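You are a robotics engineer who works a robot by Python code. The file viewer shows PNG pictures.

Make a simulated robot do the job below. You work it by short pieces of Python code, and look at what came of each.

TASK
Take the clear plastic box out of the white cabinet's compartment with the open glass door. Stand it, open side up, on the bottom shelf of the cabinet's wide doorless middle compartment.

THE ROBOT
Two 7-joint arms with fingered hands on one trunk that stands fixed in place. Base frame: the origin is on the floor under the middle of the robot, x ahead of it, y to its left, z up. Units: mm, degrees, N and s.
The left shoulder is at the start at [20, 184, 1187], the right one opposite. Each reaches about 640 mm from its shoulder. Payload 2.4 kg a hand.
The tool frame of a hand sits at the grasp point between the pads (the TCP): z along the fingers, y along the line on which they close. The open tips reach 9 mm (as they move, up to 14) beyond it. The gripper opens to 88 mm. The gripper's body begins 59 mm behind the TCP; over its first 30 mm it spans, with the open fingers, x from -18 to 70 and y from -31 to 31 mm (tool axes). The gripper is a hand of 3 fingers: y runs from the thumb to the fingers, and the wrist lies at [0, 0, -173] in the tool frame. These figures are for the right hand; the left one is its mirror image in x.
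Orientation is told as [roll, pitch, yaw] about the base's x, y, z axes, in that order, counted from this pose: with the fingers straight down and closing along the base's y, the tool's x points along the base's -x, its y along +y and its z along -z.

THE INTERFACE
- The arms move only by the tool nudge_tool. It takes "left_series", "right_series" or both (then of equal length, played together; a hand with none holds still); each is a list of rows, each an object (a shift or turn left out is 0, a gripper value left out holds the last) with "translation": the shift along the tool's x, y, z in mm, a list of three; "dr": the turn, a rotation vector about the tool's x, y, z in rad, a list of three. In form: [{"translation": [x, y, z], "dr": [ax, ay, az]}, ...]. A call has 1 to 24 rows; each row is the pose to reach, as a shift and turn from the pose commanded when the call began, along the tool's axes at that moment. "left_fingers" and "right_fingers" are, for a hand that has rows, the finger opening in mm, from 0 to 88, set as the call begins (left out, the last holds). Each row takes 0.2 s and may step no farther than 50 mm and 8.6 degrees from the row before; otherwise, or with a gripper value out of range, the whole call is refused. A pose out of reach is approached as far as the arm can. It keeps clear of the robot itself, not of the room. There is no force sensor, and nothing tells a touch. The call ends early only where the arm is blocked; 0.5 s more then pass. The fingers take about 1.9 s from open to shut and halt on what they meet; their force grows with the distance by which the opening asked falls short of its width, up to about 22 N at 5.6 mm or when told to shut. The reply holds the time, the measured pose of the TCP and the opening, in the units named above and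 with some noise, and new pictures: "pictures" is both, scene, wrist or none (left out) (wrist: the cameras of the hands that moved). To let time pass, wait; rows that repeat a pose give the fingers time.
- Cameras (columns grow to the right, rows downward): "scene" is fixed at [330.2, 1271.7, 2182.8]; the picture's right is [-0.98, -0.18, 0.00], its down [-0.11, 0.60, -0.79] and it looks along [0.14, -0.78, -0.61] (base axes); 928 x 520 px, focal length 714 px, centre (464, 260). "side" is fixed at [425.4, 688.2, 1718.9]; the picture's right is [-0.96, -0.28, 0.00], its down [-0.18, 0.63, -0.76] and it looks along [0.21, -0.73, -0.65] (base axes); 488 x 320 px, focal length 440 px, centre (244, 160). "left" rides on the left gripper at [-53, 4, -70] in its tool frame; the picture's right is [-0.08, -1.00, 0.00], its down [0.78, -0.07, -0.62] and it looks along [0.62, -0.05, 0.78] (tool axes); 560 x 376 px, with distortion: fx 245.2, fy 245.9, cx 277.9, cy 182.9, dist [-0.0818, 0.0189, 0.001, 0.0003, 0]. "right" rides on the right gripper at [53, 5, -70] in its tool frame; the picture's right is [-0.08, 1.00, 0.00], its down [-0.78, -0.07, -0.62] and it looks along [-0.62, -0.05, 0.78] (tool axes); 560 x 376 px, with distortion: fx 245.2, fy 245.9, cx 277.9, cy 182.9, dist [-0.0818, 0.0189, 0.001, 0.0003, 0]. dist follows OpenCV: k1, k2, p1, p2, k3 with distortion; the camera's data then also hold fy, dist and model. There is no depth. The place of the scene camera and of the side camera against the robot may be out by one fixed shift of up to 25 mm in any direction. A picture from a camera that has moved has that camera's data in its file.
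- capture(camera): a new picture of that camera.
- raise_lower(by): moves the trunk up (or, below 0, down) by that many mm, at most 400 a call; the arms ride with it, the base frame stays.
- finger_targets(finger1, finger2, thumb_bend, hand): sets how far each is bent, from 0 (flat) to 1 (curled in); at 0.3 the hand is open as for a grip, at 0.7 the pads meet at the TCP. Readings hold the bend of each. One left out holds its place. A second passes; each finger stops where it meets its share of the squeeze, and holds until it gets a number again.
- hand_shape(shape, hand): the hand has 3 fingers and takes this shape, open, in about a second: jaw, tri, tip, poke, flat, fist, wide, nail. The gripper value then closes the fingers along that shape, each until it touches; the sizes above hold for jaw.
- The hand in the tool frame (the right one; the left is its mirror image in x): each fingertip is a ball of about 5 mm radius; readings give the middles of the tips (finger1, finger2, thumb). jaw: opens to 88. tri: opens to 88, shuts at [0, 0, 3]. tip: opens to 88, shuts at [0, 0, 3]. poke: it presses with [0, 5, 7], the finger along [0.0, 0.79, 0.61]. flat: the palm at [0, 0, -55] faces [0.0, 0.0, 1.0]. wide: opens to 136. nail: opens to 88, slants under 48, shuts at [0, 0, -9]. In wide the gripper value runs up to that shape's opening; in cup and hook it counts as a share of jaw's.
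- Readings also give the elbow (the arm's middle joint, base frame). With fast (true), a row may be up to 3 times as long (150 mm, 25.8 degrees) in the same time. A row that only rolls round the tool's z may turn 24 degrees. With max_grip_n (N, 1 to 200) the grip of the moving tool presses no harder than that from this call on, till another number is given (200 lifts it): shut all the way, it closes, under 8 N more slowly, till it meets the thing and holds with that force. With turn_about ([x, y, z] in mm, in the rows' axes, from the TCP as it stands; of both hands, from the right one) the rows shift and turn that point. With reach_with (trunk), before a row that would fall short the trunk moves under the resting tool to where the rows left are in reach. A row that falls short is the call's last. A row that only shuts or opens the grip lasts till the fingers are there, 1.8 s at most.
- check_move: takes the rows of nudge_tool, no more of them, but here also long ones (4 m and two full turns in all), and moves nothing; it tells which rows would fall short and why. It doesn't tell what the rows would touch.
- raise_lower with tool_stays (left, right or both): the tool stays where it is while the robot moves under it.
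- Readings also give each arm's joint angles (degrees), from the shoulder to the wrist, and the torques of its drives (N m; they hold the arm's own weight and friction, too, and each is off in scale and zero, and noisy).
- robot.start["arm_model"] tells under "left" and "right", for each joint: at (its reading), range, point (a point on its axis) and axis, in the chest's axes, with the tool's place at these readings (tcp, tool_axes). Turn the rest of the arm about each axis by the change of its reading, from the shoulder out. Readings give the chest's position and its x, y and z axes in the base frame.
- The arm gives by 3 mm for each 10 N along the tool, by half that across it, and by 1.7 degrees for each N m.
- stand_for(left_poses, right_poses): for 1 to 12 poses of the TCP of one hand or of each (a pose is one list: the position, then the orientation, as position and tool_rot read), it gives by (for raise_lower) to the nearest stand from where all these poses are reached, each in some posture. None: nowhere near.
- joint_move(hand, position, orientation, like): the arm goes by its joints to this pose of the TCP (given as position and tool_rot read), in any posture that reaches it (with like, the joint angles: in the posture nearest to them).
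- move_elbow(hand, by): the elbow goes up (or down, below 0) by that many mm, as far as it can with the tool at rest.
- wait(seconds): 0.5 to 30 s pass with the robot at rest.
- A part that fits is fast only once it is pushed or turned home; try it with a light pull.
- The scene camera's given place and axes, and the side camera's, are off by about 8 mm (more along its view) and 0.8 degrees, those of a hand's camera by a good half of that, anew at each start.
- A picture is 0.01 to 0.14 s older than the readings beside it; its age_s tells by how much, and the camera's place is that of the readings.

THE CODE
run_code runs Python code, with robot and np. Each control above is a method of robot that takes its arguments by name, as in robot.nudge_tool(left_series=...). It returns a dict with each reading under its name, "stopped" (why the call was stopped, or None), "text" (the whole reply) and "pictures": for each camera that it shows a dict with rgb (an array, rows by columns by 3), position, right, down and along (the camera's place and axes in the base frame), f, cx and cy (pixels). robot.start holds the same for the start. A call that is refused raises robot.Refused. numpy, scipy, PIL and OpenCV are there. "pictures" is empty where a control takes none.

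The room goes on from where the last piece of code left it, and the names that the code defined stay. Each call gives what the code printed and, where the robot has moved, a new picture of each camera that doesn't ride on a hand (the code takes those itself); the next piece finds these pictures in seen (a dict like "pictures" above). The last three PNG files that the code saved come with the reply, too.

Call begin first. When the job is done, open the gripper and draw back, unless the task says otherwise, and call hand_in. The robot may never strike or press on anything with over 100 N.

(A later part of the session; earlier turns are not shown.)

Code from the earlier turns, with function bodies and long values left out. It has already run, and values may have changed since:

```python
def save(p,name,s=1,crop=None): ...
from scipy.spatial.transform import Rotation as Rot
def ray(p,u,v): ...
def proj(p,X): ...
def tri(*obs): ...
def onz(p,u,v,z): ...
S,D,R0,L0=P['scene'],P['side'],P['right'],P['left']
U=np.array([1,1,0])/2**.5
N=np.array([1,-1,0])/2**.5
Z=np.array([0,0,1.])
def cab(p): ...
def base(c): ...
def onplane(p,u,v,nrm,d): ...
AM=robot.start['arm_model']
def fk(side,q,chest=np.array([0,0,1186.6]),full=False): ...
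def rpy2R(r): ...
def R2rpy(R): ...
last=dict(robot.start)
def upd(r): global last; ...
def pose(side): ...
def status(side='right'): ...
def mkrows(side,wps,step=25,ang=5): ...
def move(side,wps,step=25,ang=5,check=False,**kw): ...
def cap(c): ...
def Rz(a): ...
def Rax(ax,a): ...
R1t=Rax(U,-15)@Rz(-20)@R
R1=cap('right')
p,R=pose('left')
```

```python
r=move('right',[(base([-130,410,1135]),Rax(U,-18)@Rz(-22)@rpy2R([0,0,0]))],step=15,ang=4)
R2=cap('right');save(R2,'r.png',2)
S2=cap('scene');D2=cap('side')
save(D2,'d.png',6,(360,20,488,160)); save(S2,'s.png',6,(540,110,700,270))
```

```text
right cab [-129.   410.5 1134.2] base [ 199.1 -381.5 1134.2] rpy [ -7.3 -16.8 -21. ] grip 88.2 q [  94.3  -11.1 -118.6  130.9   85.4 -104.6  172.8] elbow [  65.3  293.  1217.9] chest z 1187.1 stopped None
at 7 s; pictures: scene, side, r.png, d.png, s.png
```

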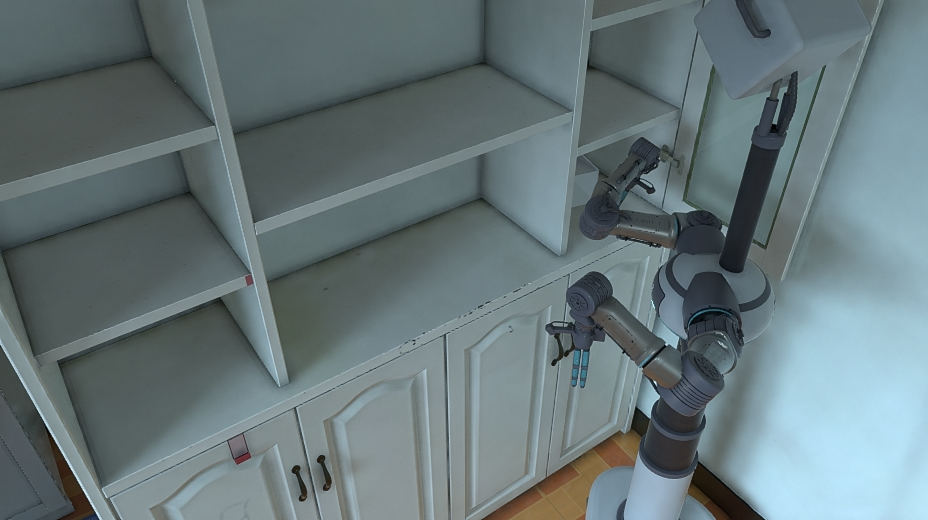

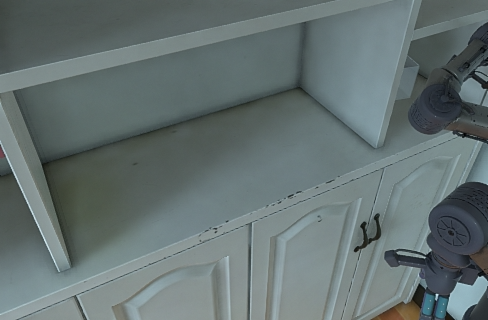

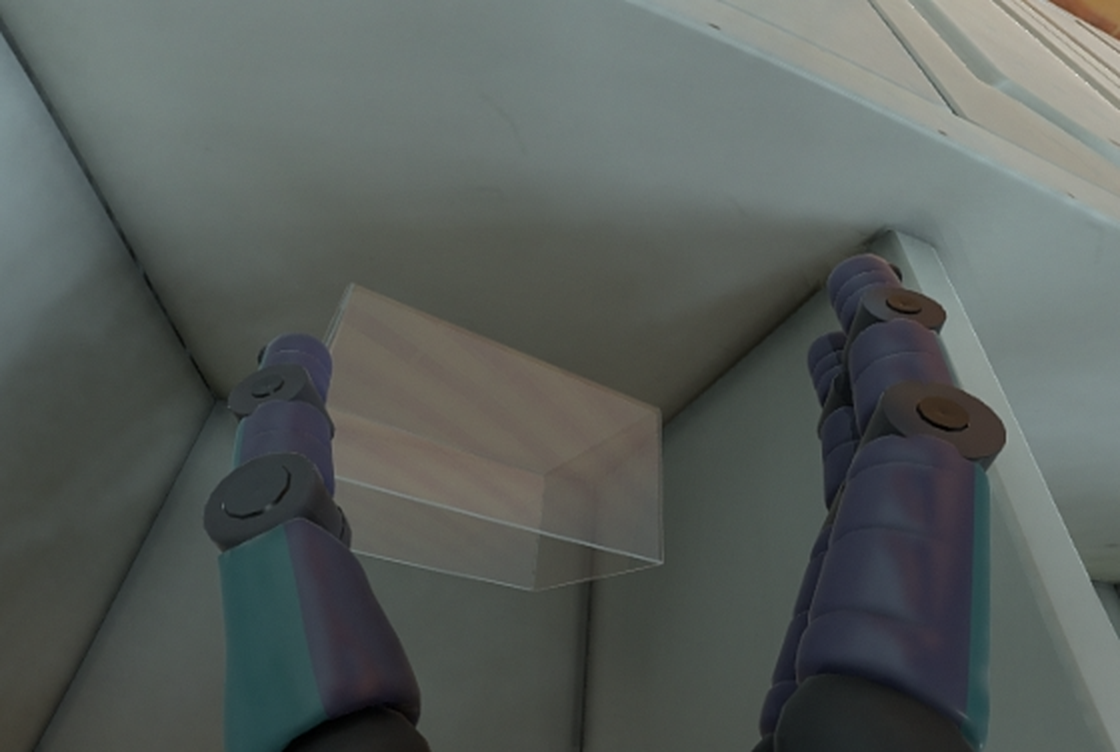

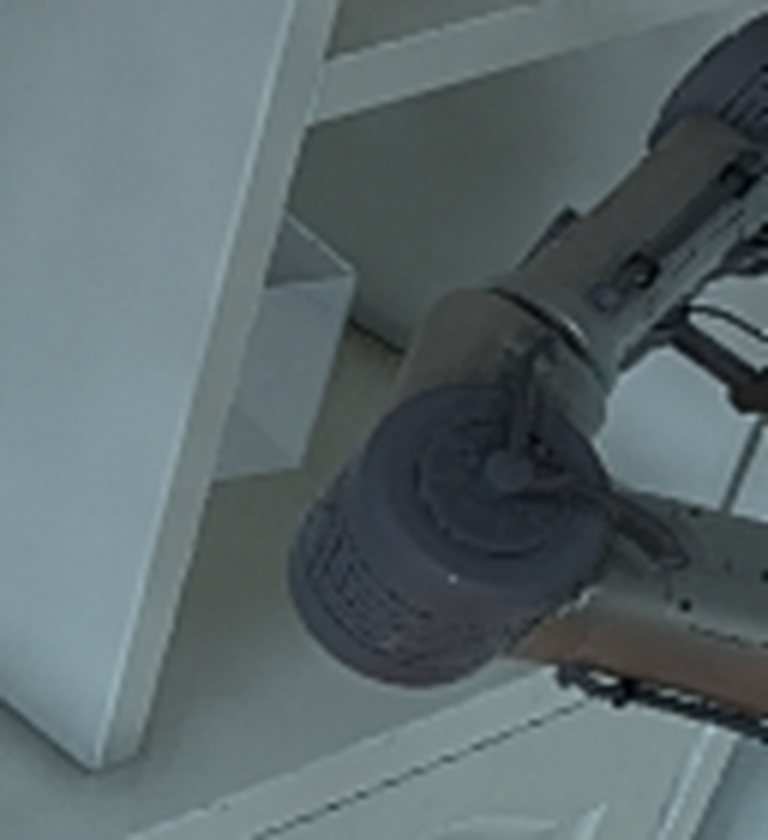

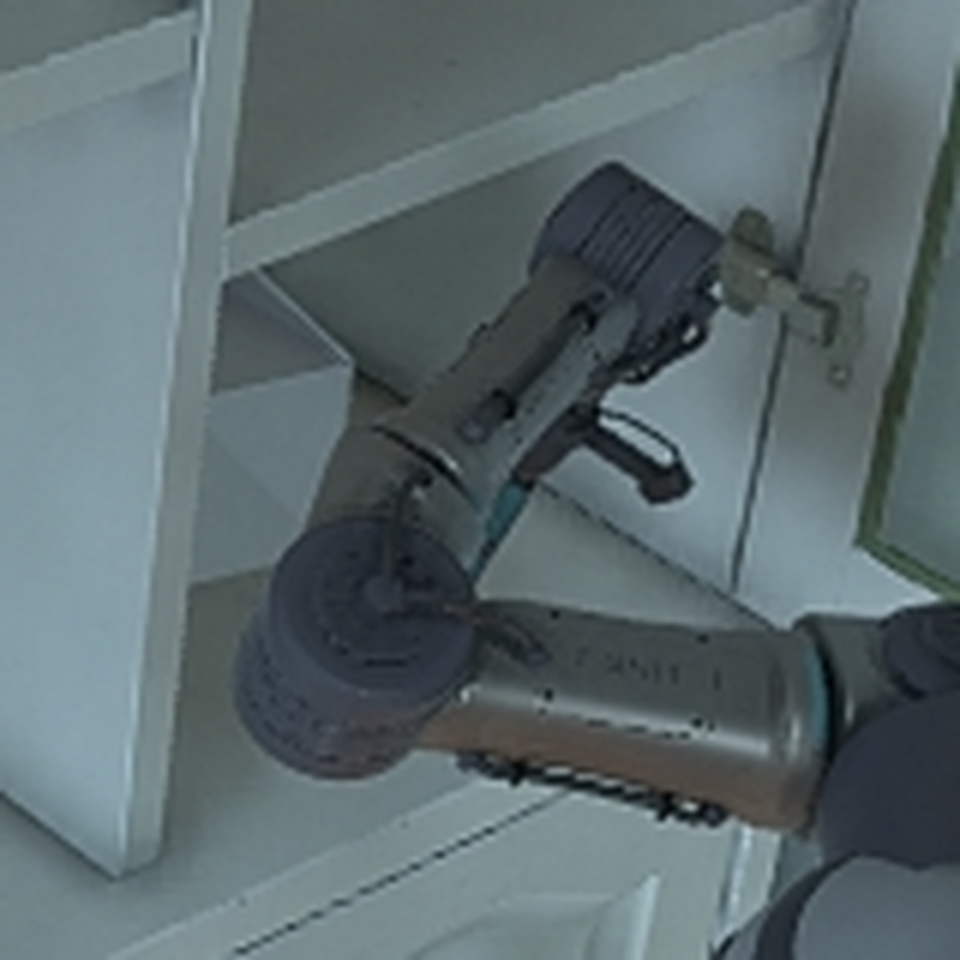

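```python
from scipy.optimize import least_squares
def boxpts(x):
    cu,cn,z0,a,L,W,H=x[:7]
    e1=np.array([np.cos(np.radians(a)),np.sin(np.radians(a)),0]);e2=np.array([-e1[1],e1[0],0])
    d={}
    for fb,s2 in (('F',-1),('B',1)):
        for lr,s1 in (('L',1),('R',-1)):
            for tb,s3 in (('B',0),('T',1)):
                d[fb+lr+tb]=base(np.array([cu,cn,z0+s3*H])+e1*s1*L/2+e2*s2*W/2)
    return d
obs=[(R1,'FRB',225,162.4),(R1,'FRT',203.6,236),(R1,'FLB',347,219),(R1,'FLT',351.6,282.6),(R1,'BLT',286.4,300),(R1,'BLB',289,247.4),(R1,'BRB',188.6,210),
(R0,'FLB',261.5,273.5),(R0,'FLT',258.5,335),(R0,'BRT',65,307),
(R2,'FRB',176,142.5),(R2,'FLB',330.5,205),(R2,'FLT',331,281.5),(R2,'BLT',266.5,295.5),(R2,'BLB',272.5,236.5)]
def res(x,obs):
    d=boxpts(x);return np.concatenate([proj(p,d[k])[0]-[u-.5,v-.5] for p,k,u,v in obs])
f=least_squares(res,[-100,680,988,10,220,130,110],args=(obs,));print(f.x,np.abs(f.fun).max());bx=f.x
for k,v in boxpts(bx).items():print(k,cab(v))
print('div front',cab(tri((R0,348.5,226),(R2,445.5,115))[0]),cab(tri((R0,357,231.5),(R2,468,124))[0]))
print('back right',cab(tri((R0,43.5,235.5),(R2,108,200))[0]))
print('mark',tri((R0,313,166),(R1,390,76.5),(R2,357,12.5)),cab(tri((R0,313,166),(R1,390,76.5),(R2,357,12.5))[0]))
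print('door gap',cab(tri((R0,363,196),(R1,471,105),(R2,478,57))[0]))
print(proj(D2,boxpts(bx)['FRT']),proj(D2,boxpts(bx)['FRB']),(360+355/6,20+272/6),(360+300/6,20+467/6))
print(proj(S2,boxpts(bx)['FRT']),(540+352/6,110+362/6))
```

```text
[-125.6  686.  1000.6   13.7  227.3  170.1  109.3] 1.4021200543038503
FLB [   4.9  630.4 1000.6]
FLT [   4.9  630.4 1109.9]
FRB [-215.8  576.5 1000.6]
FRT [-215.8  576.5 1109.9]
BLB [ -35.4  795.6 1000.6]
BLT [ -35.4  795.6 1109.9]
BRB [-256.2  741.7 1000.6]
BRT [-256.2  741.7 1109.9]
div front [  -2.7  421.9 1029.5] [  50.   437.6 1000.5]
back right [-348.5  792.1 1002. ]
mark (array([ 213.1, -345.2,  998.5]), [0.8, 0.3, 0.5]) [-93.4 394.8 998.5]
door gap [ 25.7 395.1 970.4]
[[422.1  58.8]] [[412.6  91.3]] (419.1666666666667, 65.33333333333334) (410.0, 97.83333333333333)
[[600.9 173.7]] (598.6666666666666, 170.33333333333334)
at 7 s; pictures: none, as the robot has not moved
```

```python
r=upd(robot.nudge_tool(left_series=[{'translation':[0,0,0]}],left_fingers=0))
print(r['text'])
Lc=cap('left');save(Lc,'l.png',2)
def toolcam(side):
    s=1 if side=='right' else -1
    return s
p,R=pose('right')
for nm,u,v,x in [('thumb d',133,192.5,7),('thumb m',127.5,245,8),('f d',451,151.5,15),('f m',471,206,16),('thumb tip',149,182,0),('f tip',431,145,8)]:
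    o,d=ray(R2,u,v);o=R.T@(o-p);d=R.T@d;print(nm,o+d*(x-o[0])/d[0])
```

```text
t: 10.6
left_position: [279.2, 300.9, 1200.4]
left_tool_rot: [-0.3, 0.0, 0.0]
left_grip_width: 0.1
left_shape: jaw
left_bend: [0.72, 0.72, 0.7]
left_fingertips: [[-7.8, 1.5, 3.7], [7.6, 2.0, 3.8], [-0.2, -5.3, 1.7]]
left_joint angles: [144.9, 65.3, 65.2, 98.6, 115.9, 112.0, -56.5]
left_joint torques: [4.16, -3.78, 1.4, -0.93, 0.02, -0.05, -0.03]
left_elbow: [97.9, 392.8, 1280.4]
right_position: [198.9, -381.5, 1134.2]
right_tool_rot: [-7.3, -16.8, -21.0]
right_grip_width: 88.2
right_shape: jaw
right_bend: [0.3, 0.3, 0.3]
right_fingertips: [[7.6, 49.8, 4.3], [-7.9, 49.0, 4.0], [-0.3, -50.8, 2.7]]
right_joint angles: [94.5, -11.2, -118.4, 130.9, 85.3, -104.4, 172.8]
right_joint torques: [5.0, 0.04, -2.5, -0.63, 0.09, 0.03, 0.01]
right_elbow: [255.7, -159.6, 1216.8]
left joints allow a turn about the tool's z of: [110.0, -240.0]
trunk travel left (down, up): [-400.0, 430.0]
chest position: [-0.2, 0.2, 1187.3]
chest axes: [[1.0, 0.0, -0.0002], [0.0, 1.0, -0.0001], [0.0002, 0.0001, 1.0]]
thumb d [  7.  -45.9 -12. ]
thumb m [  8.  -36.4 -33.5]
f d [ 15.   47.9 -13.5]
f m [ 16.   39.8 -35. ]
thumb tip [  0.  -49.8   2.6]
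f tip [ 8.  51.9  1.7]
at 11 s; pictures: scene, side, l.png
```

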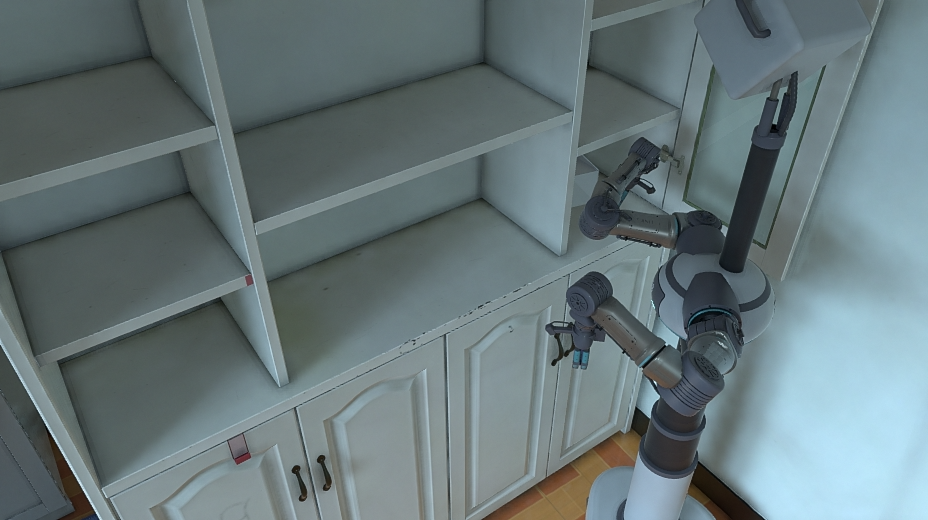

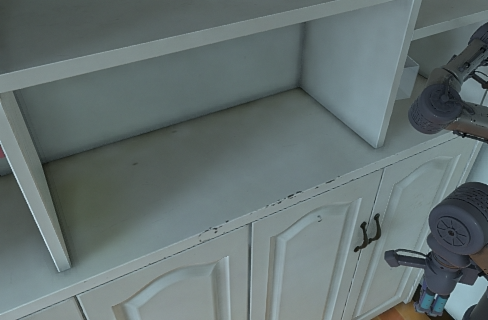

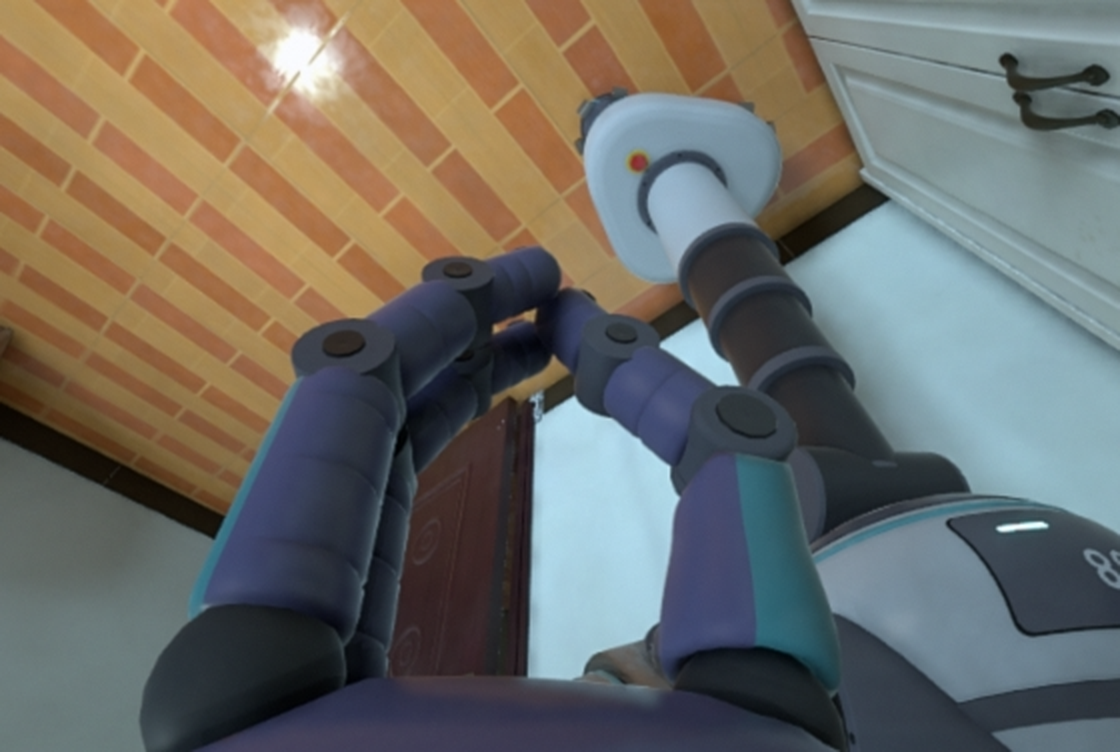

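```python
p,R=pose('left')
for nm,u,v,x in [('thumb d',621,333,-7),('thumb m',746,415,-8),('f d',457,270,-15),('f m',343,345,-16),('thumb tip',565,315,0),('f tip',528,278,-8),
  ('thumb in d',577,385,0),('thumb in mid',640,440,0),('thumb in m',672,480,0),('thumb in prox',672,560,0),('thumb in base',662,650,0),
  ('f in d',490,335,-8),('f in mid',440,372,-8),('f in m',405,410,-8),('f in prox',380,520,-8),('f in base',358,620,-8),('palm',500,677,-18)]:
    o,d=ray(Lc,u/2,v/2);o=R.T@(o-p);d=R.T@d;print(nm,o+d*(x-o[0])/d[0])
print('head',[onplane(S,u,v,np.array([0,1.,0]),0) for u,v in [(780,40),(740,98),(735,268),(712,298),(655,300),(773,300)]])
rng=np.array(AM['right']['range'])
def ik(p,R,q0,cz,side='right',elb=None):
    ch=np.array([0,0,cz]);rg=np.array(AM[side]['range'])
    def f(q):
        t,T,pts,ax=fk(side,q,ch,True)
        r=[t-p,Rot.from_matrix(T@R.T).as_rotvec()*200,(q-q0)*0.002]
        if elb is not None: r.append((pts[3]-elb)*0.02)
        return np.concatenate(r)
    s=least_squares(f,np.clip(q0,rg[:,0]+3.1,rg[:,1]-3.1),bounds=(rg[:,0]+3,rg[:,1]-3),max_nfev=80)
    return s.x,np.linalg.norm(s.fun[:6])
def graspR(a,lean,inside='fingers',side_tilt=0):
    e1=base([np.cos(np.radians(a)),np.sin(np.radians(a)),0]);e2=base([-np.sin(np.radians(a)),np.cos(np.radians(a)),0])
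    l=np.radians(lean)
    z=-Z*np.cos(l)+e2*np.sin(l);y=e2*np.cos(l)+Z*np.sin(l)
    if inside!='fingers': y=-y
    return Rax(e2,side_tilt)@np.stack([np.cross(y,z),y,z],1)
rs=np.random.RandomState(0)
for inside in ('fingers','thumb'):
  for cz in (1187,1300):
    print(inside,cz);got=[]
    for k in range(14):
        q,e=ik(base([-105,603,1065]),graspR(13.7,20,inside),rs.uniform(rng[:,0],rng[:,1]),cz)
        if e<1: got.append((q,cab(fk('right',q,np.array([0,0,cz]),True)[2][3])))
    for q,el in sorted(got,key=lambda g:g[0][2]): print('  ',q,el)
```

```text
thumb d [ -7.  -11.2  -0.6]
thumb m [ -8.  -27.2 -20.5]
f d [-15.   17.3   2.7]
f m [-16.   27.9 -21. ]
thumb tip [ 0.  -2.3 14.9]
f tip [-8.   5.7 14.7]
thumb in d [ 0.  -4.1 -7. ]
thumb in mid [  0.  -13.5 -18.9]
thumb in m [  0.  -17.2 -26.4]
thumb in prox [  0.  -15.  -38.9]
thumb in base [  0.  -12.  -49.5]
f in d [-8.  10.9 -5.4]
f in mid [ -8.   17.1 -15.5]
f in m [ -8.   20.2 -23.8]
f in prox [ -8.   18.9 -40.6]
f in base [ -8.   18.1 -51.2]
palm [-18.    4.6 -58.6]
head [array([   9.2,    0. , 1731. ]), array([  50. ,    0. , 1620.9]), array([ -27.1,    0. , 1238.2]), array([   2. ,    0. , 1149.6]), array([ 121.2,    0. , 1125.5]), array([-123.5,    0. , 1163. ])]
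fingers 1187
   [ -54.7  107.4 -128.6   71.4  -95.6  -77.4   56. ] [-214.2  360.4 1226.5]
   [  71.1   15.7 -126.8   71.5  -50.5  100.7  169. ] [ -22.5  358.2 1129.3]
   [145.6  55.8   4.7  71.5 -67.2 -57.4  52.7] [-185.8  352.8 1285.1]
   [ 135.9   68.8   34.    71.4   91.6   71.9 -123.8] [-210.1  358.4 1244. ]
   [125.6  72.5  51.   71.4 -95.4 -77.3  56. ] [-214.2  360.4 1227.1]
   [ 124.    72.9   53.5   71.5   83.7   78.  -124.1] [-214.6  360.6 1224.9]
   [ 107.7   75.    76.4   71.5   76.8   83.2 -125. ] [-215.7  362.4 1207.8]
fingers 1300
   [ 90.4   9.9 -70.4  69.2  90.3 -53.1 -22.8] [   1.2  354.1 1293.3]
   [112.7  26.3 -34.8  69.2  32.3 -27.4  -1.5] [ -59.3  370.1 1360.6]
   [ 122.4   51.7    1.1   69.1  122.6   34.4 -125.8] [-150.1  375.3 1358.1]
   [116.6  64.3  26.1  69.1 -82.4 -47.5  61.5] [-185.7  372.6 1330.5]
   [ 110.9   68.    38.2   69.1   90.8   52.3 -118. ] [-194.8  371.  1318.3]
   [  84.2   73.5   79.2   69.2   76.4   63.2 -119.5] [-208.6  366.  1286.1]
   [  62.2   73.   110.    69.2   67.9   69.7 -121.7] [-211.5  362.3 1264.7]
   [  60.4   72.8  112.6   69.1 -112.9  -70.2   58. ] [-211.5  362.  1262.6]
   [  41.3   67.7  143.    69.1 -123.8  -78.    53.7] [-208.4  356.8 1235.1]
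thumb 1187
   [  60.5   25.8 -144.    71.5  -26.9  110.3    1.4] [ -64.   363.4 1102.8]
   [ -45.2  110.6 -144.    71.4   90.6   72.7   56.2] [-210.7  358.7 1241.6]
   [  64.5   21.3 -137.1   71.5  -36.9  107.    -4.2] [ -45.7  361.4 1111.4]
   [  71.3   15.6 -126.5   71.5  -50.8  100.5  -11.1] [ -22.   358.1 1129.8]
   [119.8  12.9 -59.6  71.5  51.9 -49.6 168.4] [ -25.2  342.2 1289.2]
   [120.4  13.3 -58.7  71.5  50.6 -49.1 169. ] [ -26.9  342.2 1290.8]
   [ 124.2   15.8  -53.2   71.5 -138.8   45.6   -6.5] [ -39.1  341.9 1300.6]
   [ 131.4   22.   -41.9   71.4 -161.    40.7    6. ] [ -67.8  342.3 1315. ]
   [143.5  40.9 -15.8  71.4 142.2  44.6  40.1] [-142.6  347.1 1313.8]
   [132.3  70.4  40.2  71.4  88.8  74.1  56.2] [-212.   359.2 1237.3]
   [114.5  74.4  67.1  71.4  79.4  81.2  55.4] [-215.5  361.8 1214.3]
   [ 89.7  75.1 100.6  71.5  70.4  88.   53.6] [-214.2  364.  1191.7]
thumb 1300
   [  42.7   23.3 -140.6   69.2  -16.4   95.3    8.6] [ -81.4  334.7 1157.4]
   [105.5  18.8 -47.5  69.2  59.6 -35.2 164.1] [ -30.2  365.  1342.3]
   [ 121.1   42.3  -12.4   69.2  -31.1  -27.2 -140. ] [-118.9  375.1 1367.8]
   [ 120.    60.3   16.6   69.1  -75.2  -43.  -119.7] [-175.3  373.9 1341.1]
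   [116.1  64.7  27.4  69.1  96.8  48.1  61.6] [-186.7  372.5 1329.3]
   [ 100.1   71.5   56.1   69.1  -96.5  -57.7 -118.3] [-202.8  368.7 1302.8]
   [73.9 73.7 93.6 69.2 72.4 66.3 59.6] [-210.4  364.4 1276.3]
   [ 41.9  68.  142.1  69.2  56.7  77.7  53.9] [-208.6  357.  1236.2]
at 11 s; pictures: none, as the robot has not moved
```

```python
OBS={'lower':([-375,390,0],[1250,900,1000]),'div':([25,435,1000],[55,900,2300]),'side':([-380,435,1000],[-348,900,2300]),
'door':([-390,30,990],[-338,440,2300]),'hinge':([-350,400,1150],[-320,490,1260]),'shelfR':([-350,435,1302],[30,900,2300]),'shelfM':([50,435,1395],[830,900,2300]),'back':([-380,795,0],[1250,900,2300])}
def sdbox(P,lo,hi):
    d=np.maximum(np.array(lo)-P,P-np.array(hi));return np.linalg.norm(np.maximum(d,0),axis=-1)+np.minimum(d.max(-1),0)
def spheres(q,cz,side='right'):
    t,T,pts,ax=fk(side,q,np.array([0,0,cz]),True);S_=[]
    for s in np.linspace(0.3,1,4): S_.append(('upper',pts[1]+(pts[3]-pts[1])*s,42))
    for s in (-22,22): S_.append(('elbow',pts[3]+ax[3]*s,46))
    for s in np.linspace(0,0.9,6): S_.append(('fore',pts[4]+(pts[5]-pts[4])*s,38))
    for s in (-20,20): S_.append(('wrist',pts[5]+ax[5]*s,38))
    for l,r in [([0,0,-130],30),([0,0,-85],33),([55,0,-75],20),([0,45,-5],16),([0,-45,-5],13),([0,35,-35],18),([0,-35,-35],15)]: S_.append(('hand',t+T@np.array(l),r))
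    return S_
def clear(q,cz):
    S_=spheres(q,cz);Pn=cab(np.array([s[1] for s in S_]));rr=np.array([s[2] for s in S_]);best=[]
    for k,(lo,hi) in OBS.items():
        d=sdbox(Pn,lo,hi)-rr;i=d.argmin();best.append((round(float(d[i])),S_[i][0],k))
    return sorted(best)[:2]
def dls(p,R,q,cz,it=30):
    q=np.array(q,float)
    for _ in range(it):
        t,T,pts,ax=fk('right',q,np.array([0,0,cz]),True)
        e=np.concatenate([p-t,Rot.from_matrix(R@T.T).as_rotvec()*200])
        if np.linalg.norm(e)<0.05:break
        J=np.concatenate([np.cross(ax,t-pts),ax*200],1).T
        dq=J.T@np.linalg.solve(J@J.T+25*np.eye(6),e)
        q=q+np.degrees(dq)*min(1,0.15/np.abs(dq).max())
    return q,np.linalg.norm(e)
def sim(q,wps,n=6,verbose=True):
    pa,Ra=fk('right',q,np.array([0,0,wps[0][2]]));ca=wps[0][2]
    for p,R,cz in wps:
        rv=Rot.from_matrix(Ra.T@R).as_rotvec();cl=[]
        for i in range(1,n+1):
            s=i/n;c=ca+(cz-ca)*s
            q,e=dls(pa+(p-pa)*s,Ra@Rot.from_rotvec(rv*s).as_matrix(),q,c);cl+=clear(q,c)[:1]
        pa,Ra,ca=p,R,cz
        if verbose: print(cab(p),cz,'q',q,'elb',cab(fk('right',q,np.array([0,0,cz]),True)[2][3]),'e %.1f'%e,min(cl))
    return q
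G=lambda a,l=15: graspR(a,l,'thumb')
q0=np.array([132.3,70.4,40.2,71.4,88.8,74.1,56.2])
print('carry')
sim(q0,[(base([-105,603,1066]),G(13.7),1187),(base([-105,603,1080]),G(13.7),1187),(base([-115,480,1080]),G(0),1187),(base([-115,480,1080]),G(0),1300),(base([-110,380,1090]),G(0),1300),(base([-110,380,1090]),G(0),1450),(base([-105,235,1090]),G(0),1450),(base([60,235,1090]),G(0),1450),(base([215,235,1090]),G(0),1450),(base([215,380,1090]),G(0),1300),(base([215,490,1080]),G(0),1260)])
print('approach reversed')
sim(q0,[(base([-105,603,1066]),G(13.7),1187),(base([-105,603,1100]),G(13.7,35),1187),(base([-80,500,1120]),G(13.7,40),1187),(base([-60,430,1150]),G(13.7,40),1187)])
```

```text
carry
[-105.  603. 1066.] 1187 q [128.9  67.3  41.8  63.7  96.2  76.3  50.1] elb [-199.5  363.7 1240.1] e 0.0 (21, 'fore', 'shelfR')
[-105.  603. 1080.] 1187 q [130.6  66.7  42.2  62.7  96.3  78.6  49.3] elb [-198.4  363.  1244.8] e 0.0 (13, 'wrist', 'shelfR')
[-115.  480. 1080.] 1187 q [155.3 100.4  47.1 113.2  76.  106.3  57.2] elb [-280.9  317.2 1157.8] e 0.0 (3, 'elbow', 'door')
[-115.  480. 1080.] 1300 q [147.9 108.1  31.6 113.7  62.5  86.6  58.4] elb [-289.8  298.2 1236.6] e 0.0 (-3, 'elbow', 'door')
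[-110.  380. 1090.] 1300 q [138.7 122.4  42.1 143.1  57.5 101.8  70.1] elb [-308.3  251.1 1202.3] e 0.0 (-24, 'elbow', 'door')
[-110.  380. 1090.] 1450 q [143.5 128.7   6.4 121.3  30.3  73.5  68.9] elb [-296.8  230.2 1316.4] e 0.0 (-25, 'elbow', 'door')
[-105.  235. 1090.] 1450 q [126.4 143.5  -9.2 142.3  -2.1  79.2  81.1] elb [-314.6  142.2 1313.9] e 0.0 (-26, 'elbow', 'door')
[  60.  235. 1090.] 1450 q [169.4 169.1 -32.5 123.2 -11.8 105.1  75.6] elb [-154.2  150.8 1212.7] e 0.0 (-5, 'elbow', 'door')
[ 215.  235. 1090.] 1450 q [197.9 192.6 -35.6  80.  -14.4  99.5  79.8] elb [  -4.6  161.2 1237.8] e 0.0 (142, 'hand', 'lower')
[ 215.  380. 1090.] 1300 q [225.7 184.3 -18.7  80.6  -3.2 118.3  60.2] elb [  34.9  258.2 1151.9] e 0.0 (84, 'hand', 'lower')
[ 215.  490. 1080.] 1260 q [248.5 178.2 -13.   42.4   1.4 100.4  49.6] elb [  46.5  309.4 1196.3] e 0.0 (51, 'fore', 'div')
approach reversed
[-105.  603. 1066.] 1187 q [128.9  67.3  41.8  63.7  96.2  76.3  50.1] elb [-199.5  363.7 1240.1] e 0.0 (21, 'fore', 'shelfR')
[-105.  603. 1100.] 1187 q [143.7  76.5  37.8  87.7  68.6  76.8  68.2] elb [-236.7  347.6 1232.5] e 0.0 (12, 'wrist', 'shelfR')
[ -80.  500. 1120.] 1187 q [154.9  87.   40.4 123.7  60.  101.7  86.7] elb [-263.1  334.  1205.5] e 0.0 (2, 'wrist', 'shelfR')
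[ -60.  430. 1150.] 1187 q [158.6  79.   45.7 137.   75.5 111.4 103.2] elb [-251.4  336.1 1240.2] e 0.0 (13, 'wrist', 'shelfR')
at 11 s; pictures: none, as the robot has not moved
```

```python
def rv2m(a,th):
    a=np.asarray(a,float);th=np.asarray(th,float)
    return Rot.from_rotvec(a*th[...,None]).as_matrix()
E0=np.array([-26.1,0,-239.3]);W0=np.array([0,0,-460.1]);T0=np.array([[0,1.,0],[1,0,0],[0,0,-1]])
_q4=np.radians(np.linspace(13,150,500));_w=E0+np.einsum('nij,j->ni',rv2m([0,1,0],_q4),W0-E0);_d=np.linalg.norm(_w,axis=1)
def aik(p,R,cz,phi,b6=-1):
    """phi (deg array): 0 elbow up-ish, + to the robot's right. returns q, elbow, wrist, axes"""
    Sh=np.array([19.8,-184.2,cz]);W=p-173.1*R[:,2];w=W-Sh;d=np.linalg.norm(w)
    if d>_d[0] or d<_d[-1]: return None
    q4=np.interp(-d,-_d,_q4);R4=Rot.from_rotvec([0,q4,0]).as_matrix();w0=E0+R4@(W0-E0)
    a0=w0/np.linalg.norm(w0);b0=E0-a0*(E0@a0);b0/=np.linalg.norm(b0)
    a=w/d;ref=Z+0.3*np.array([1.,0,0]);up=ref-a*(ref@a);up/=np.linalg.norm(up);rt=np.cross(a,up)
    ph=np.radians(phi)[:,None];b=np.cos(ph)*up+np.sin(ph)*rt
    Rs=np.stack([np.tile(a,(len(b),1)),b,np.cross(a,b)],2)@np.stack([a0,b0,np.cross(a0,b0)],0)
    e=-Rot.from_matrix(Rs).as_euler('YXZ',degrees=True)
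    e[:,0]=(e[:,0]+120)%360-120
    Rw=np.transpose(Rs@R4,(0,2,1))@(R@T0.T)
    wv=-Rot.from_matrix(Rw).as_euler('ZYZ',degrees=True)
    if b6>0: wv=np.stack([wv[:,0]+180,-wv[:,1],wv[:,2]+180],1)
    wv=(wv+180)%360-180
    q=np.concatenate([e,np.full((len(b),1),np.degrees(q4)),wv],1)
    El=Sh+Rs@E0;ax4=Rs[:,:,1];fa=Sh+Rs@(E0+R4@np.array([26.1,0,0]))
    ax6=np.einsum('nij,nj->ni',Rs@R4,rv2m([0,0,-1],np.radians(wv[:,0]))[:,:,1])
    sp=[Sh+(El-Sh)*s for s in (.5,.75)]+[El+ax4*22,El-ax4*22]+[fa+(W-fa)*s for s in np.linspace(.15,.85,6)]+[W+ax6*20,W-ax6*20]
    rr=np.array([42,42,46,46]+[38]*6+[36,36]);spb=np.stack(sp,1);spc=cab(spb)
    cl=np.min([(sdbox(spc,lo,hi)-rr).min(1) for lo,hi in OBS.values()],0)
    body=np.minimum(np.linalg.norm(spb[:,2:]-np.array([0,0,cz-35]),axis=2)-125,np.linalg.norm(spb[:,2:,:2]-np.array([-20,0]),axis=2)-50)-rr[2:]
    jm=np.minimum(q-rng[:,0],rng[:,1]-q).min(1)
    return dict(q=q,el=cab(El),cl=cl,body=body.min(1),jm=jm)
F=lambda a,l=20: graspR(a,l,'fingers')
phis=np.arange(-130,131,10.)
o=aik(base([-105,603,1066]),F(13.7),1200,phis)
i=5;print(o['q'][i],cab(fk('right',o['q'][i],np.array([0,0,1200]))[0]),np.abs(fk('right',o['q'][i],np.array([0,0,1200]))[1]-F(13.7)).max())
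def table(c,R,czs=(1100,1150,1200,1250,1300,1350,1400,1450,1500,1550)):
    print('pose',c)
    for cz in czs:
        o=aik(base(c),R,cz,phis)
        if o is None: continue
        s=''.join('j' if jm<5 else 'b' if b<10 else 'x' if cl<10 else str(min(9,int(cl//10))) for jm,b,cl in zip(o['jm'],o['body'],o['cl']))
        print('  ',cz,s[:13],s[13],s[14:])
for c,a in [([-105,603,1080],13.7),([-115,520,1080],0),([-115,440,1080],0),([-115,370,1080],0),([-115,300,1080],0),([-115,235,1080],0),([0,235,1080],0),([100,235,1080],0),([215,235,1080],0),([215,380,1080],0),([215,490,1080],0)]: table(c,F(a))
```

```text
[ 92.6   6.9 -93.8  72.   95.7 -75.4 -21. ] [-105.1  603.  1066.4] 0.00025086985226757674
pose [-105, 603, 1080]
   1100 j2111111221xx x xxxxx11111111
   1150 21xxxxxx1xxxx x xxxxxxx111111
   1200 21xxxxxxxxxxx x xxxxxxxx1111j
   1250 21xxxxxxxxxxx x xxxxxxxxx111j
   1300 221xxxxxxxxxx x xxxxxxxxxx1jj
   1350 2221xxxxxxxxx x xxxxxxxxxxxjj
   1400 211xxxxxxxxxx x xxxxxxxxxxxjj
   1450 xxxxxxxxxxxxx x xxxxxxxxxxxjj
pose [-115, 520, 1080]
   1100 jjjj11111111x x xjjjjjjjjjjjj
   1150 jjj111111xxxx x xjjjjjjjjjj1j
   1200 jj111111xxxxx x xxjjjjjjjjjjj
   1250 j111111xxxxxx x xxxxjjjjjjxjj
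   1300 111111xxxxxxx x xxxxxxjjjjjjj
   1350 111111xxxxxxx x xxxxxxxxjjjjj
   1400 21111xxxxxxxx x jxxxxxxxjjjjj
   1450 2111xxxxxxxxx x jxxxxxxxxjjjj
   1500 j11xxxxxxxxxx x jxxxxxxxxjjjj
   1550 jxxxxxxxxxxxx x xxxxxxxxxxjjj
pose [-115, 440, 1080]
   1100 jjjj222jjj333 j jjjjjjjjjjjjj
   1150 jjjj222jj2233 3 jjjjjjjjjjjjj
   1200 jjj2222222222 3 jjjjjjjjjjjxj
   1250 jj22222222222 2 32jjjjjjjjjxx
   1300 j332222222222 2 j222jjjjjjxjj
   1350 33jjj22222211 1 jj112jjjjjjjj
   1400 3jjjj2222211x j jjxx121jjjjjj
   1450 jjjj2222221xx j jjjx1121jjjjj
   1500 jjj322222211j j jjjj1122jjjjj
   1550 jjjj22222221j j jjjj12222jjjj
pose [-115, 370, 1080]
   1100 jjjjjjjjjjjjj j jjjjjjjjjjjjj
   1150 jjjjjjjjjjjjj j jjjjjjjjjjjjj
   1200 jjjjjjjjjjjjj j jjjjjjjjjjjjj
   1300 jjjjjjjjjjjjj j jjjjjjjjjjjjj
   1350 jjjjjjjjjjjjj j jjjjjjjjjjjjj
   1400 jjjjjjj8753jj j jjjjj1jjjjjjj
   1450 jjjjjjjjjjjjj j jjjjjjjjjjjjj
   1500 jjjjjjjjjjjjj j jjjjjjjjjjjjj
   1550 jjjjjjjjjjjjj j jjjjjjjjjjjjj
pose [-115, 300, 1080]
   1100 jjjjjjjjjjjjj j jjjjjjjjjjjjj
   1400 jjjjjjjjjjjjj j jjjjjjjjjjjjj
   1450 jjjjjjjjjjjjj j jjjjjjjjjjjjj
   1500 jjjjjjjjjjjjj j jjjjjjjjjjjjj
   1550 jjjjjjjjjjjjj j jjjjjjjjjjjjj
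pose [-115, 235, 1080]
   1450 jjjjjjjjjjjjj j jjjjjjjjjjjjj
   1500 jjjjjjjjjjjjj j jjjjjjjjjjjjj
   1550 jjjjjjjjjjjjj j jjjjjjjjjjjjj
pose [0, 235, 1080]
   1100 jjjjjjjjjjjjj j jjjjjjjjjjjjj
   1400 jjjjjjjjjjjjj j jjjjjjjjjjjjj
   1450 jjjjjjjjjjjjj j 975jjj23jjjjj
   1500 jjjjjjjjjjjjj j 986jjj4jjjjjj
   1550 jjjjjjjjjjjjj 9 99jjjjjjjjjjj
pose [100, 235, 1080]
   1100 jjjjjjjjjjjjj j j99776jjjjjjj
   1150 jjjjjjjjjjjjj j 9986554jjjjjj
   1200 jjjjjjjjjjjjj 9 9986433jjjjjj
   1250 jjjjjjjjjjjj9 9 99754233jjjjj
   1300 jjjjjjjjjjjjj j jj753222jjjjj
   1350 jjjjjjjjjjjjj j jjjj43333jjjj
   1400 jjjjjjjjjjjjj j jjjjj43345jjj
   1450 jjjjjjjjjjjjj j jjjjj555567jj
   1500 jjjjjjjjjjjjj j jjjj766677jjj
   1550 jjjjjjjjjjjjj j jjjj99999jjjj
pose [215, 235, 1080]
   1100 jjjjjjjjjjjj9 9 999998jjjjjjj
   1150 jjjjjjjjjjjj9 9 9999877jjjjjj
   1200 jjjjjjjjjjjjj 9 99997766jjjjj
   1250 jjjjjjjjjjjjj j 99987666jjjjj
   1300 jjjjjjjjjjjjj j 999977666jjjj
   1350 jjjjjjjjjjjjj j j999877777jjj
   1400 jjjjjjjjjjjjj j jj9998888999j
   1450 jjjjjjjjjjjjj j jj9999999999j
   1500 jjjjjjjjjjjjj j jjj99999999jj
   1550 jjjjjjjjjjjjj j jjjj9999999jj
pose [215, 380, 1080]
   1100 jjjjjjjjjjj99 9 99986544jjjjj
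   1150 jjjjjjjjjjjj9 9 998754332jjjj
   1200 jjjjjjjjjjjj9 9 9875433222jjj
   1250 jjjjjjjjjjjj9 9 98654322223jj
   1300 jjjjjjjjjjjj9 9 976443222345j
   1350 jjjjjjjjjjjjj 9 8765433334467
   1400 jjjjjjjjjjjjj 9 876554444567j
   1450 jjjjjjjjjjjjj 9 987766556678j
   1500 jjjjjjjjjjjj9 9 999999999999j
pose [215, 490, 1080]
   1100 9999999988877 6 6555444433444
   1150 jjjjjjjjj9887 6 6543322111122
   1200 jjjjjjjjjj987 6 5433211xxx112
   1250 jjjjjjjjjj987 6 543211xxxx112
   1300 jjjjjjjjjj987 6 5432211xx1122
   1350 jjjjjjjjj9887 6 5543222222233
at 11 s; pictures: none, as the robot has not moved
```

```python
import time,heapq,itertools
def boxsamples():
    # in grasp-aligned frame (e1,e2,z) relative to the TCP
    pts=[]
    for z in (-66,-10,44):
        for s in np.linspace(-114,114,17): pts+= [[s,0,z],[s,170,z]]
        for s in np.linspace(0,170,13): pts+= [[-114,s,z],[114,s,z]]
    return np.array(pts)
BS=boxsamples()
def boxworld(c,a):
    ca,sa=np.cos(np.radians(a)),np.sin(np.radians(a))
    return np.array(c)+BS@np.array([[ca,sa,0],[-sa,ca,0],[0,0,1]])
def boxclear(c,a):
    B=boxworld(c,a);return min(sdbox(B,*OBS[k]).min() for k in OBS if k!='lower')
us=np.arange(-195,256,30);ns=np.arange(190,611,30);As=np.arange(-90,91,15);czs=np.arange(1100,1601,50)
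M=np.full((len(us),len(ns),len(As),len(czs),len(phis)),-99.,dtype=np.float32);Q=np.zeros(M.shape+(7,),np.float32)
t0=time.time();cnt=0
for (i,u),(j,n),(k,a) in itertools.product(enumerate(us),enumerate(ns),enumerate(As)):
    bc=boxclear([u,n,1080],a)
    if bc<12: continue
    R=F(a);p=base([u,n,1080])
    for l,cz in enumerate(czs):
        o=aik(p,R,cz,phis)
        if o is None: continue
        cnt+=1
        M[i,j,k,l]=np.minimum.reduce([o['jm']*2,o['cl']*1.5,o['body'],np.full(len(phis),bc*0.8)]);Q[i,j,k,l]=o['q']
print(cnt,time.time()-t0)
from scipy import ndimage
for th in (0,5,10,14,18):
    lab,nl=ndimage.label(M>th,np.ones((3,)*5))
    s=set(lab[3,13,7].ravel())-{0};g=set(lab[14,10,:].ravel())-{0};print(th,s,g)
```

```text
11157 38.55442452430725
0 {np.int32(1)} {np.int32(1)}
5 {np.int32(1)} {np.int32(1)}
10 {np.int32(1)} {np.int32(1)}
14 {np.int32(1)} {np.int32(1)}
18 set() {np.int32(1)}
at 11 s; pictures: none, as the robot has not moved
```

```python
def dijk(M,Q,starts,goalf,th=10):
    sh=M.shape;dist={};prev={};h=[(0.,s,None) for s in starts if M[s]>th];heapq.heapify(h)
    nb=np.array([d for d in itertools.product((-1,0,1),repeat=5) if any(d)])
    w=np.sqrt((nb[:,0]**2+nb[:,1]**2)+ (1.0*nb[:,2])**2+(1.0*nb[:,3])**2+(0.5*nb[:,4])**2)
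    best=np.full(sh,np.inf,np.float32)
    while h:
        d,s,pv=heapq.heappop(h)
        if s in dist: continue
        dist[s]=d;prev[s]=pv
        if goalf(s):
            path=[s]
            while prev[path[-1]] is not None: path.append(prev[path[-1]])
            return path[::-1]
        c=nb+np.array(s);ok=((c>=0)&(c<sh)).all(1);c=c[ok];ww=w[ok];idx=tuple(c.T);m=M[idx]
        dq=np.abs(Q[idx]-Q[s]).max(1)
        nd=d+(ww+dq/20)*(1+(30/np.maximum(m,1))**3)
        ok=(m>th)&(dq<35)&(nd<best[idx])
        for cc,x in zip(c[ok],nd[ok]):
            cc=tuple(int(v) for v in cc);best[cc]=x;heapq.heappush(h,(float(x),cc,s))
t0=time.time()
starts=[(3,13,7,l,m) for l in range(len(czs)) for m in range(len(phis))]
path=dijk(M,Q,starts,lambda s:s[0]==14 and s[1]==10 and s[2]==6)
print(time.time()-t0)
for s in path:
    o=aik(base([us[s[0]],ns[s[1]],1080]),F(As[s[2]]),czs[s[3]],phis[[s[4]]])
    print(us[s[0]],ns[s[1]],'a',As[s[2]],'cz',czs[s[3]],'phi',phis[s[4]],'M %.0f'%M[s],Q[s].round(),o['el'][0].round(),'cl %.0f body %.0f jm %.0f box %.0f'%(o['cl'][0],o['body'][0],o['jm'][0],boxclear([us[s[0]],ns[s[1]],1080],As[s[2]])))
```

```text
9.188063144683838
-105 580 a 15 cz 1100 phi -40.0 M 16 [128.   6. -74.  71.  52. -67. -11.] [ -15.  313. 1238.] cl 16 body 184 jm 29 box 20
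-105 550 a 30 cz 1100 phi -50.0 M 25 [124.  -3. -81.  81.  55. -69.  -0.] [  17.  297. 1231.] cl 18 body 167 jm 20 box 31
-105 520 a 45 cz 1100 phi -50.0 M 26 [126.  -9. -80.  88.  49. -68.  16.] [  31.  277. 1237.] cl 18 body 154 jm 14 box 42
-105 490 a 60 cz 1100 phi -40.0 M 23 [135. -11. -70.  94.  34. -64.  38.] [  25.  253. 1261.] cl 16 body 146 jm 12 box 28
-105 460 a 75 cz 1100 phi -30.0 M 23 [143. -12. -60.  99.  20. -64.  62.] [  11.  234. 1284.] cl 16 body 144 jm 11 box 34
-105 430 a 75 cz 1150 phi -20.0 M 26 [150. -10. -48. 114.  12. -48.  72.] [  -4.  224. 1348.] cl 21 body 142 jm 13 box 39
-75 400 a 75 cz 1200 phi -10.0 M 34 [153.  -5. -30. 124.  -5. -36.  99.] [ -21.  231. 1403.] cl 27 body 142 jm 17 box 69
-45 370 a 90 cz 1250 phi -10.0 M 36 [144.  -4. -20. 125.  -6. -33. 124.] [   1.  252. 1431.] cl 24 body 149 jm 19 box 70
-15 340 a 90 cz 1250 phi -10.0 M 32 [147.  -7. -11. 127.  -7. -34. 135.] [   8.  235. 1435.] cl 45 body 139 jm 16 box 40
-15 310 a 90 cz 1250 phi -10.0 M 21 [150.  -9.  -6. 133.  -8. -31. 141.] [   7.  220. 1443.] cl 74 body 126 jm 11 box 41
15 280 a 90 cz 1250 phi -10.0 M 23 [151. -11.   5. 132.  -8. -34. 151.] [  13.  206. 1443.] cl 102 body 110 jm 12 box 42
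45 280 a 90 cz 1250 phi -10.0 M 21 [149. -12.   8. 125.  -7. -39. 154.] [  23.  206. 1436.] cl 107 body 112 jm 11 box 41
75 250 a 90 cz 1200 phi -10.0 M 23 [158. -11.  19. 120.  -6. -54. 160.] [   1.  182. 1407.] cl 145 body 82 jm 12 box 71
105 250 a 75 cz 1150 phi 0.0 M 22 [158.  -3.  31. 110. -19. -69. 161.] [ -22.  203. 1363.] cl 165 body 100 jm 11 box 44
135 220 a 60 cz 1150 phi 0.0 M 25 [156.  -6.  40. 106. -23. -71. 158.] [  -4.  195. 1357.] cl 173 body 92 jm 14 box 31
165 220 a 45 cz 1150 phi 10.0 M 37 [148.  -5.  49.  99. -35. -75. 154.] [  11.  217. 1341.] cl 152 body 116 jm 18 box 60
195 250 a 30 cz 1150 phi 20.0 M 43 [140.  -2.  52.  92. -48. -79. 141.] [  21.  243. 1321.] cl 127 body 142 jm 21 box 60
225 250 a 15 cz 1150 phi 30.0 M 42 [132.  -1.  60.  86. -59. -83. 131.] [  35.  257. 1300.] cl 115 body 142 jm 22 box 53
255 280 a 0 cz 1200 phi 40.0 M 47 [120.   0.  60.  82. -73. -78. 118.] [  51.  281. 1307.] cl 94 body 143 jm 23 box 86
255 310 a 0 cz 1200 phi 50.0 M 57 [114.   5.  66.  79. -80. -82. 113.] [  43.  302. 1288.] cl 76 body 155 jm 28 box 86
255 340 a 0 cz 1200 phi 50.0 M 60 [114.   7.  63.  75. -80. -81. 107.] [  39.  307. 1286.] cl 70 body 158 jm 30 box 86
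255 370 a 0 cz 1200 phi 50.0 M 62 [113.   8.  61.  69. -79. -79. 100.] [  36.  311. 1282.] cl 66 body 160 jm 31 box 86
255 400 a 0 cz 1200 phi 50.0 M 62 [112.   8.  58.  61. -77. -78.  93.] [  37.  314. 1276.] cl 62 body 160 jm 31 box 86
255 430 a 0 cz 1200 phi 50.0 M 60 [110.   7.  56.  52. -75. -77.  85.] [  42.  313. 1267.] cl 58 body 157 jm 30 box 86
255 460 a 0 cz 1200 phi 50.0 M 54 [106.   4.  55.  37. -73. -78.  74.] [  53.  307. 1250.] cl 61 body 148 jm 27 box 86
225 490 a 0 cz 1200 phi 50.0 M 45 [108.  11.  51.  43. -71. -75.  71.] [  29.  327. 1259.] cl 31 body 165 jm 34 box 56
at 11 s; pictures: none, as the robot has not moved
```

```python
p,R=pose('right')
Rt=F(13.7,35)
rv=Rot.from_matrix(R.T@Rt).as_rotvec();print(np.degrees(rv))
Ra=R@Rz(-85);Rb=R@Rz(-165)
print(np.degrees(Rot.from_matrix(Rb.T@Rt).as_rotvec()))
q=np.array(last['right_joint angles'])
sim(q,[(p,R,1187),(p,Ra,1187),(p,Rb,1187),(base([-110,460,1120]),F(13.7,30),1187)])
def rollrows(a,n): return [{'dr':[0,0,float(np.radians(a*(i+1)/n))]} for i in range(n)]
print(robot.check_move(right_series=rollrows(-165,14))['text'])
```

```text
[ -5.  -21.2 124.1]
[-17.7   6.6 -69.1]
[-129.1  410.4 1134.2] 1187 q [  94.4  -11.3 -118.4  130.8   85.2 -104.5  173. ] elb [  68.8  294.9 1218.2] e 0.0 (23, 'wrist', 'shelfR')
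[-129.1  410.4 1134.2] 1187 q [  97.2  -12.7 -116.2  130.8   84.1 -101.3   88.3] elb [  71.   289.5 1228.5] e 0.0 (23, 'wrist', 'shelfR')
[-129.1  410.4 1134.2] 1187 q [ 100.3  -14.1 -113.6  130.8   82.8  -97.7    8.7] elb [  72.7  283.5 1240.2] e 0.0 (23, 'wrist', 'shelfR')
[-110.  460. 1120.] 1187 q [  91.4  -20.5 -111.3  128.5   98.1  -86.6  -49.1] elb [  91.1  265.3 1202.5] e 0.0 (11, 'wrist', 'shelfR')
every row is in reach
right fingertips at the last pose, as now bent (base frame): [[176.0, -424.0, 1135.0], [164.0, -415.0, 1130.0], [230.0, -341.0, 1129.0]]
at 11 s; pictures: scene, side
```

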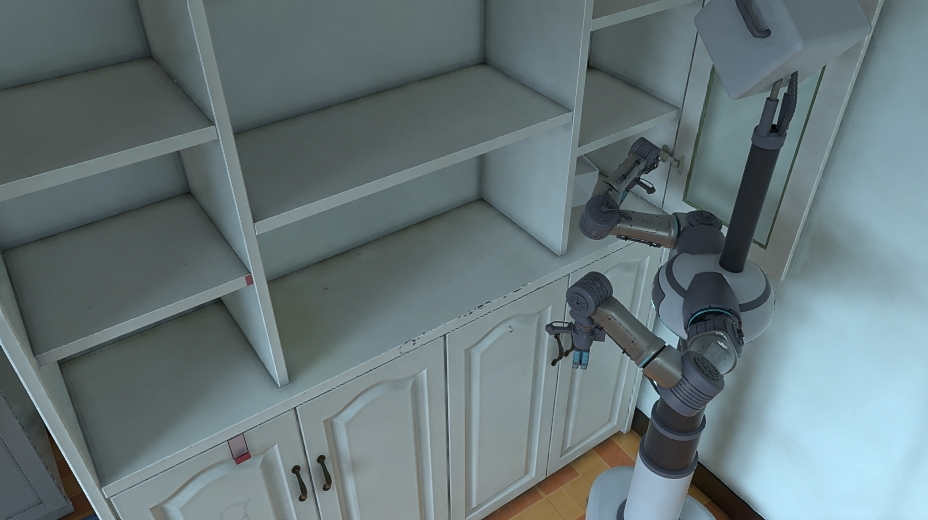

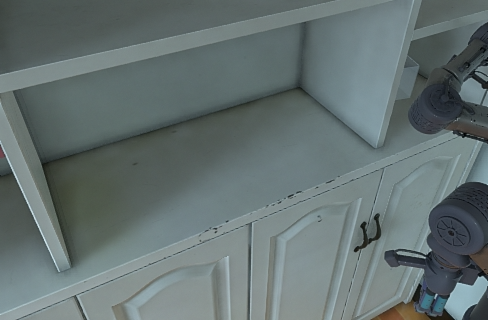

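```python
def adj(p,x):
    Rm=Rot.from_rotvec(np.radians(x[:3])).as_matrix();q=dict(p)
    for k in ('right','down','along'): q[k]=Rm@p[k]
    q['position']=p['position']+x[3:6];return q
B=boxpts(bx)
kn={'S':[(base([50,437.6,1000]),559.5,256.3),(B['FRT'],598.7,170.3),(base([25.7,395,970.4]),569.5,274.5),(np.array([279.2,300.9,1197]),580,368)],
    'D':[(base([50,437.6,1000]),375.8,148.7),(B['FRT'],419.2,65.3),(B['FRB'],410,97.8),(base([25.7,395,970.4]),383.3,169)]}
cal={}
for k,p in (('S',S2),('D',D2)):
    f=least_squares(lambda x:np.concatenate([np.concatenate([proj(adj(p,x),X)[0]-[u-.5,v-.5] for X,u,v in kn[k][:3 if k=='S' else 4]]),x[:3]/0.6,x[3:]/12]),np.zeros(6));cal[k]=adj(p,f.x);print(k,f.x,f.fun[:8])
for n in (437,450):
  print(n,[cab(onplane(cal[k],u-.5,v-.5,N,n)) for k,u,v in [('D',411.3,40.8),('D',414.2,30.7),('S',577.5,156.3),('S',577.7,148.7),('S',571.5,122),('D',383,146.7),('S',566.3,253.7)]])
print('B',cab(onz(cal['S'],289,383,1000)),cab(onz(cal['D'],71,267,1000)),'C',cab(onz(cal['S'],481,198,1000)),cab(onz(cal['D'],299,87,1000)),'edge',cab(onz(cal['S'],103,489,1000)))
r=upd(robot.nudge_tool(right_series=rollrows(-110,11)));status()
R3=cap('right');save(R3,'r3.png',2)
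```

```text
S [ 0.2  0.4  0.  -2.6 -8.2 -2.2] [-3.   1.7 -0.2  1.4  3.3 -3.   0.4  0.7]
D [ -0.1   0.6   0.3  -6.9 -19.8   6.9] [-3.8  1.7 -0.1  0.9 -0.6  0.7  4.6 -3.4]
437 [array([  17.3,  437. , 1298.5]), array([  17. ,  437. , 1321.7]), array([  17.1,  437. , 1301.8]), array([  19.5,  437. , 1323.7]), array([  50. ,  437. , 1404.1]), array([ 12.9, 437. , 998.8]), array([ 15.8, 437. , 999.9])]
450 [array([   1.3,  450. , 1289.5]), array([   1.1,  450. , 1313.2]), array([   4. ,  450. , 1291.4]), array([   6.4,  450. , 1313.5]), array([  37.3,  450. , 1394.9]), array([ -3.1, 450. , 983.4]), array([  2.6, 450. , 986. ])]
B [ 826.3  426.4 1000. ] [ 815.4  432.  1000. ] C [  46.2  787.4 1000. ] [  45.2  783.1 1000. ] edge [1225.9  377.6 1000. ]
right cab [-127.4  409.3 1134.5] base [ 199.3 -379.5 1134.5] rpy [-13.8  12.3  86.8] grip 88.2 q [ 102.   -15.1 -112.3  131.4   82.1  -95.9   63.3] elbow [  73.3  280.4 1246.5] chest z 1187.7 stopped None
at 13 s; pictures: scene, side, r3.png
```

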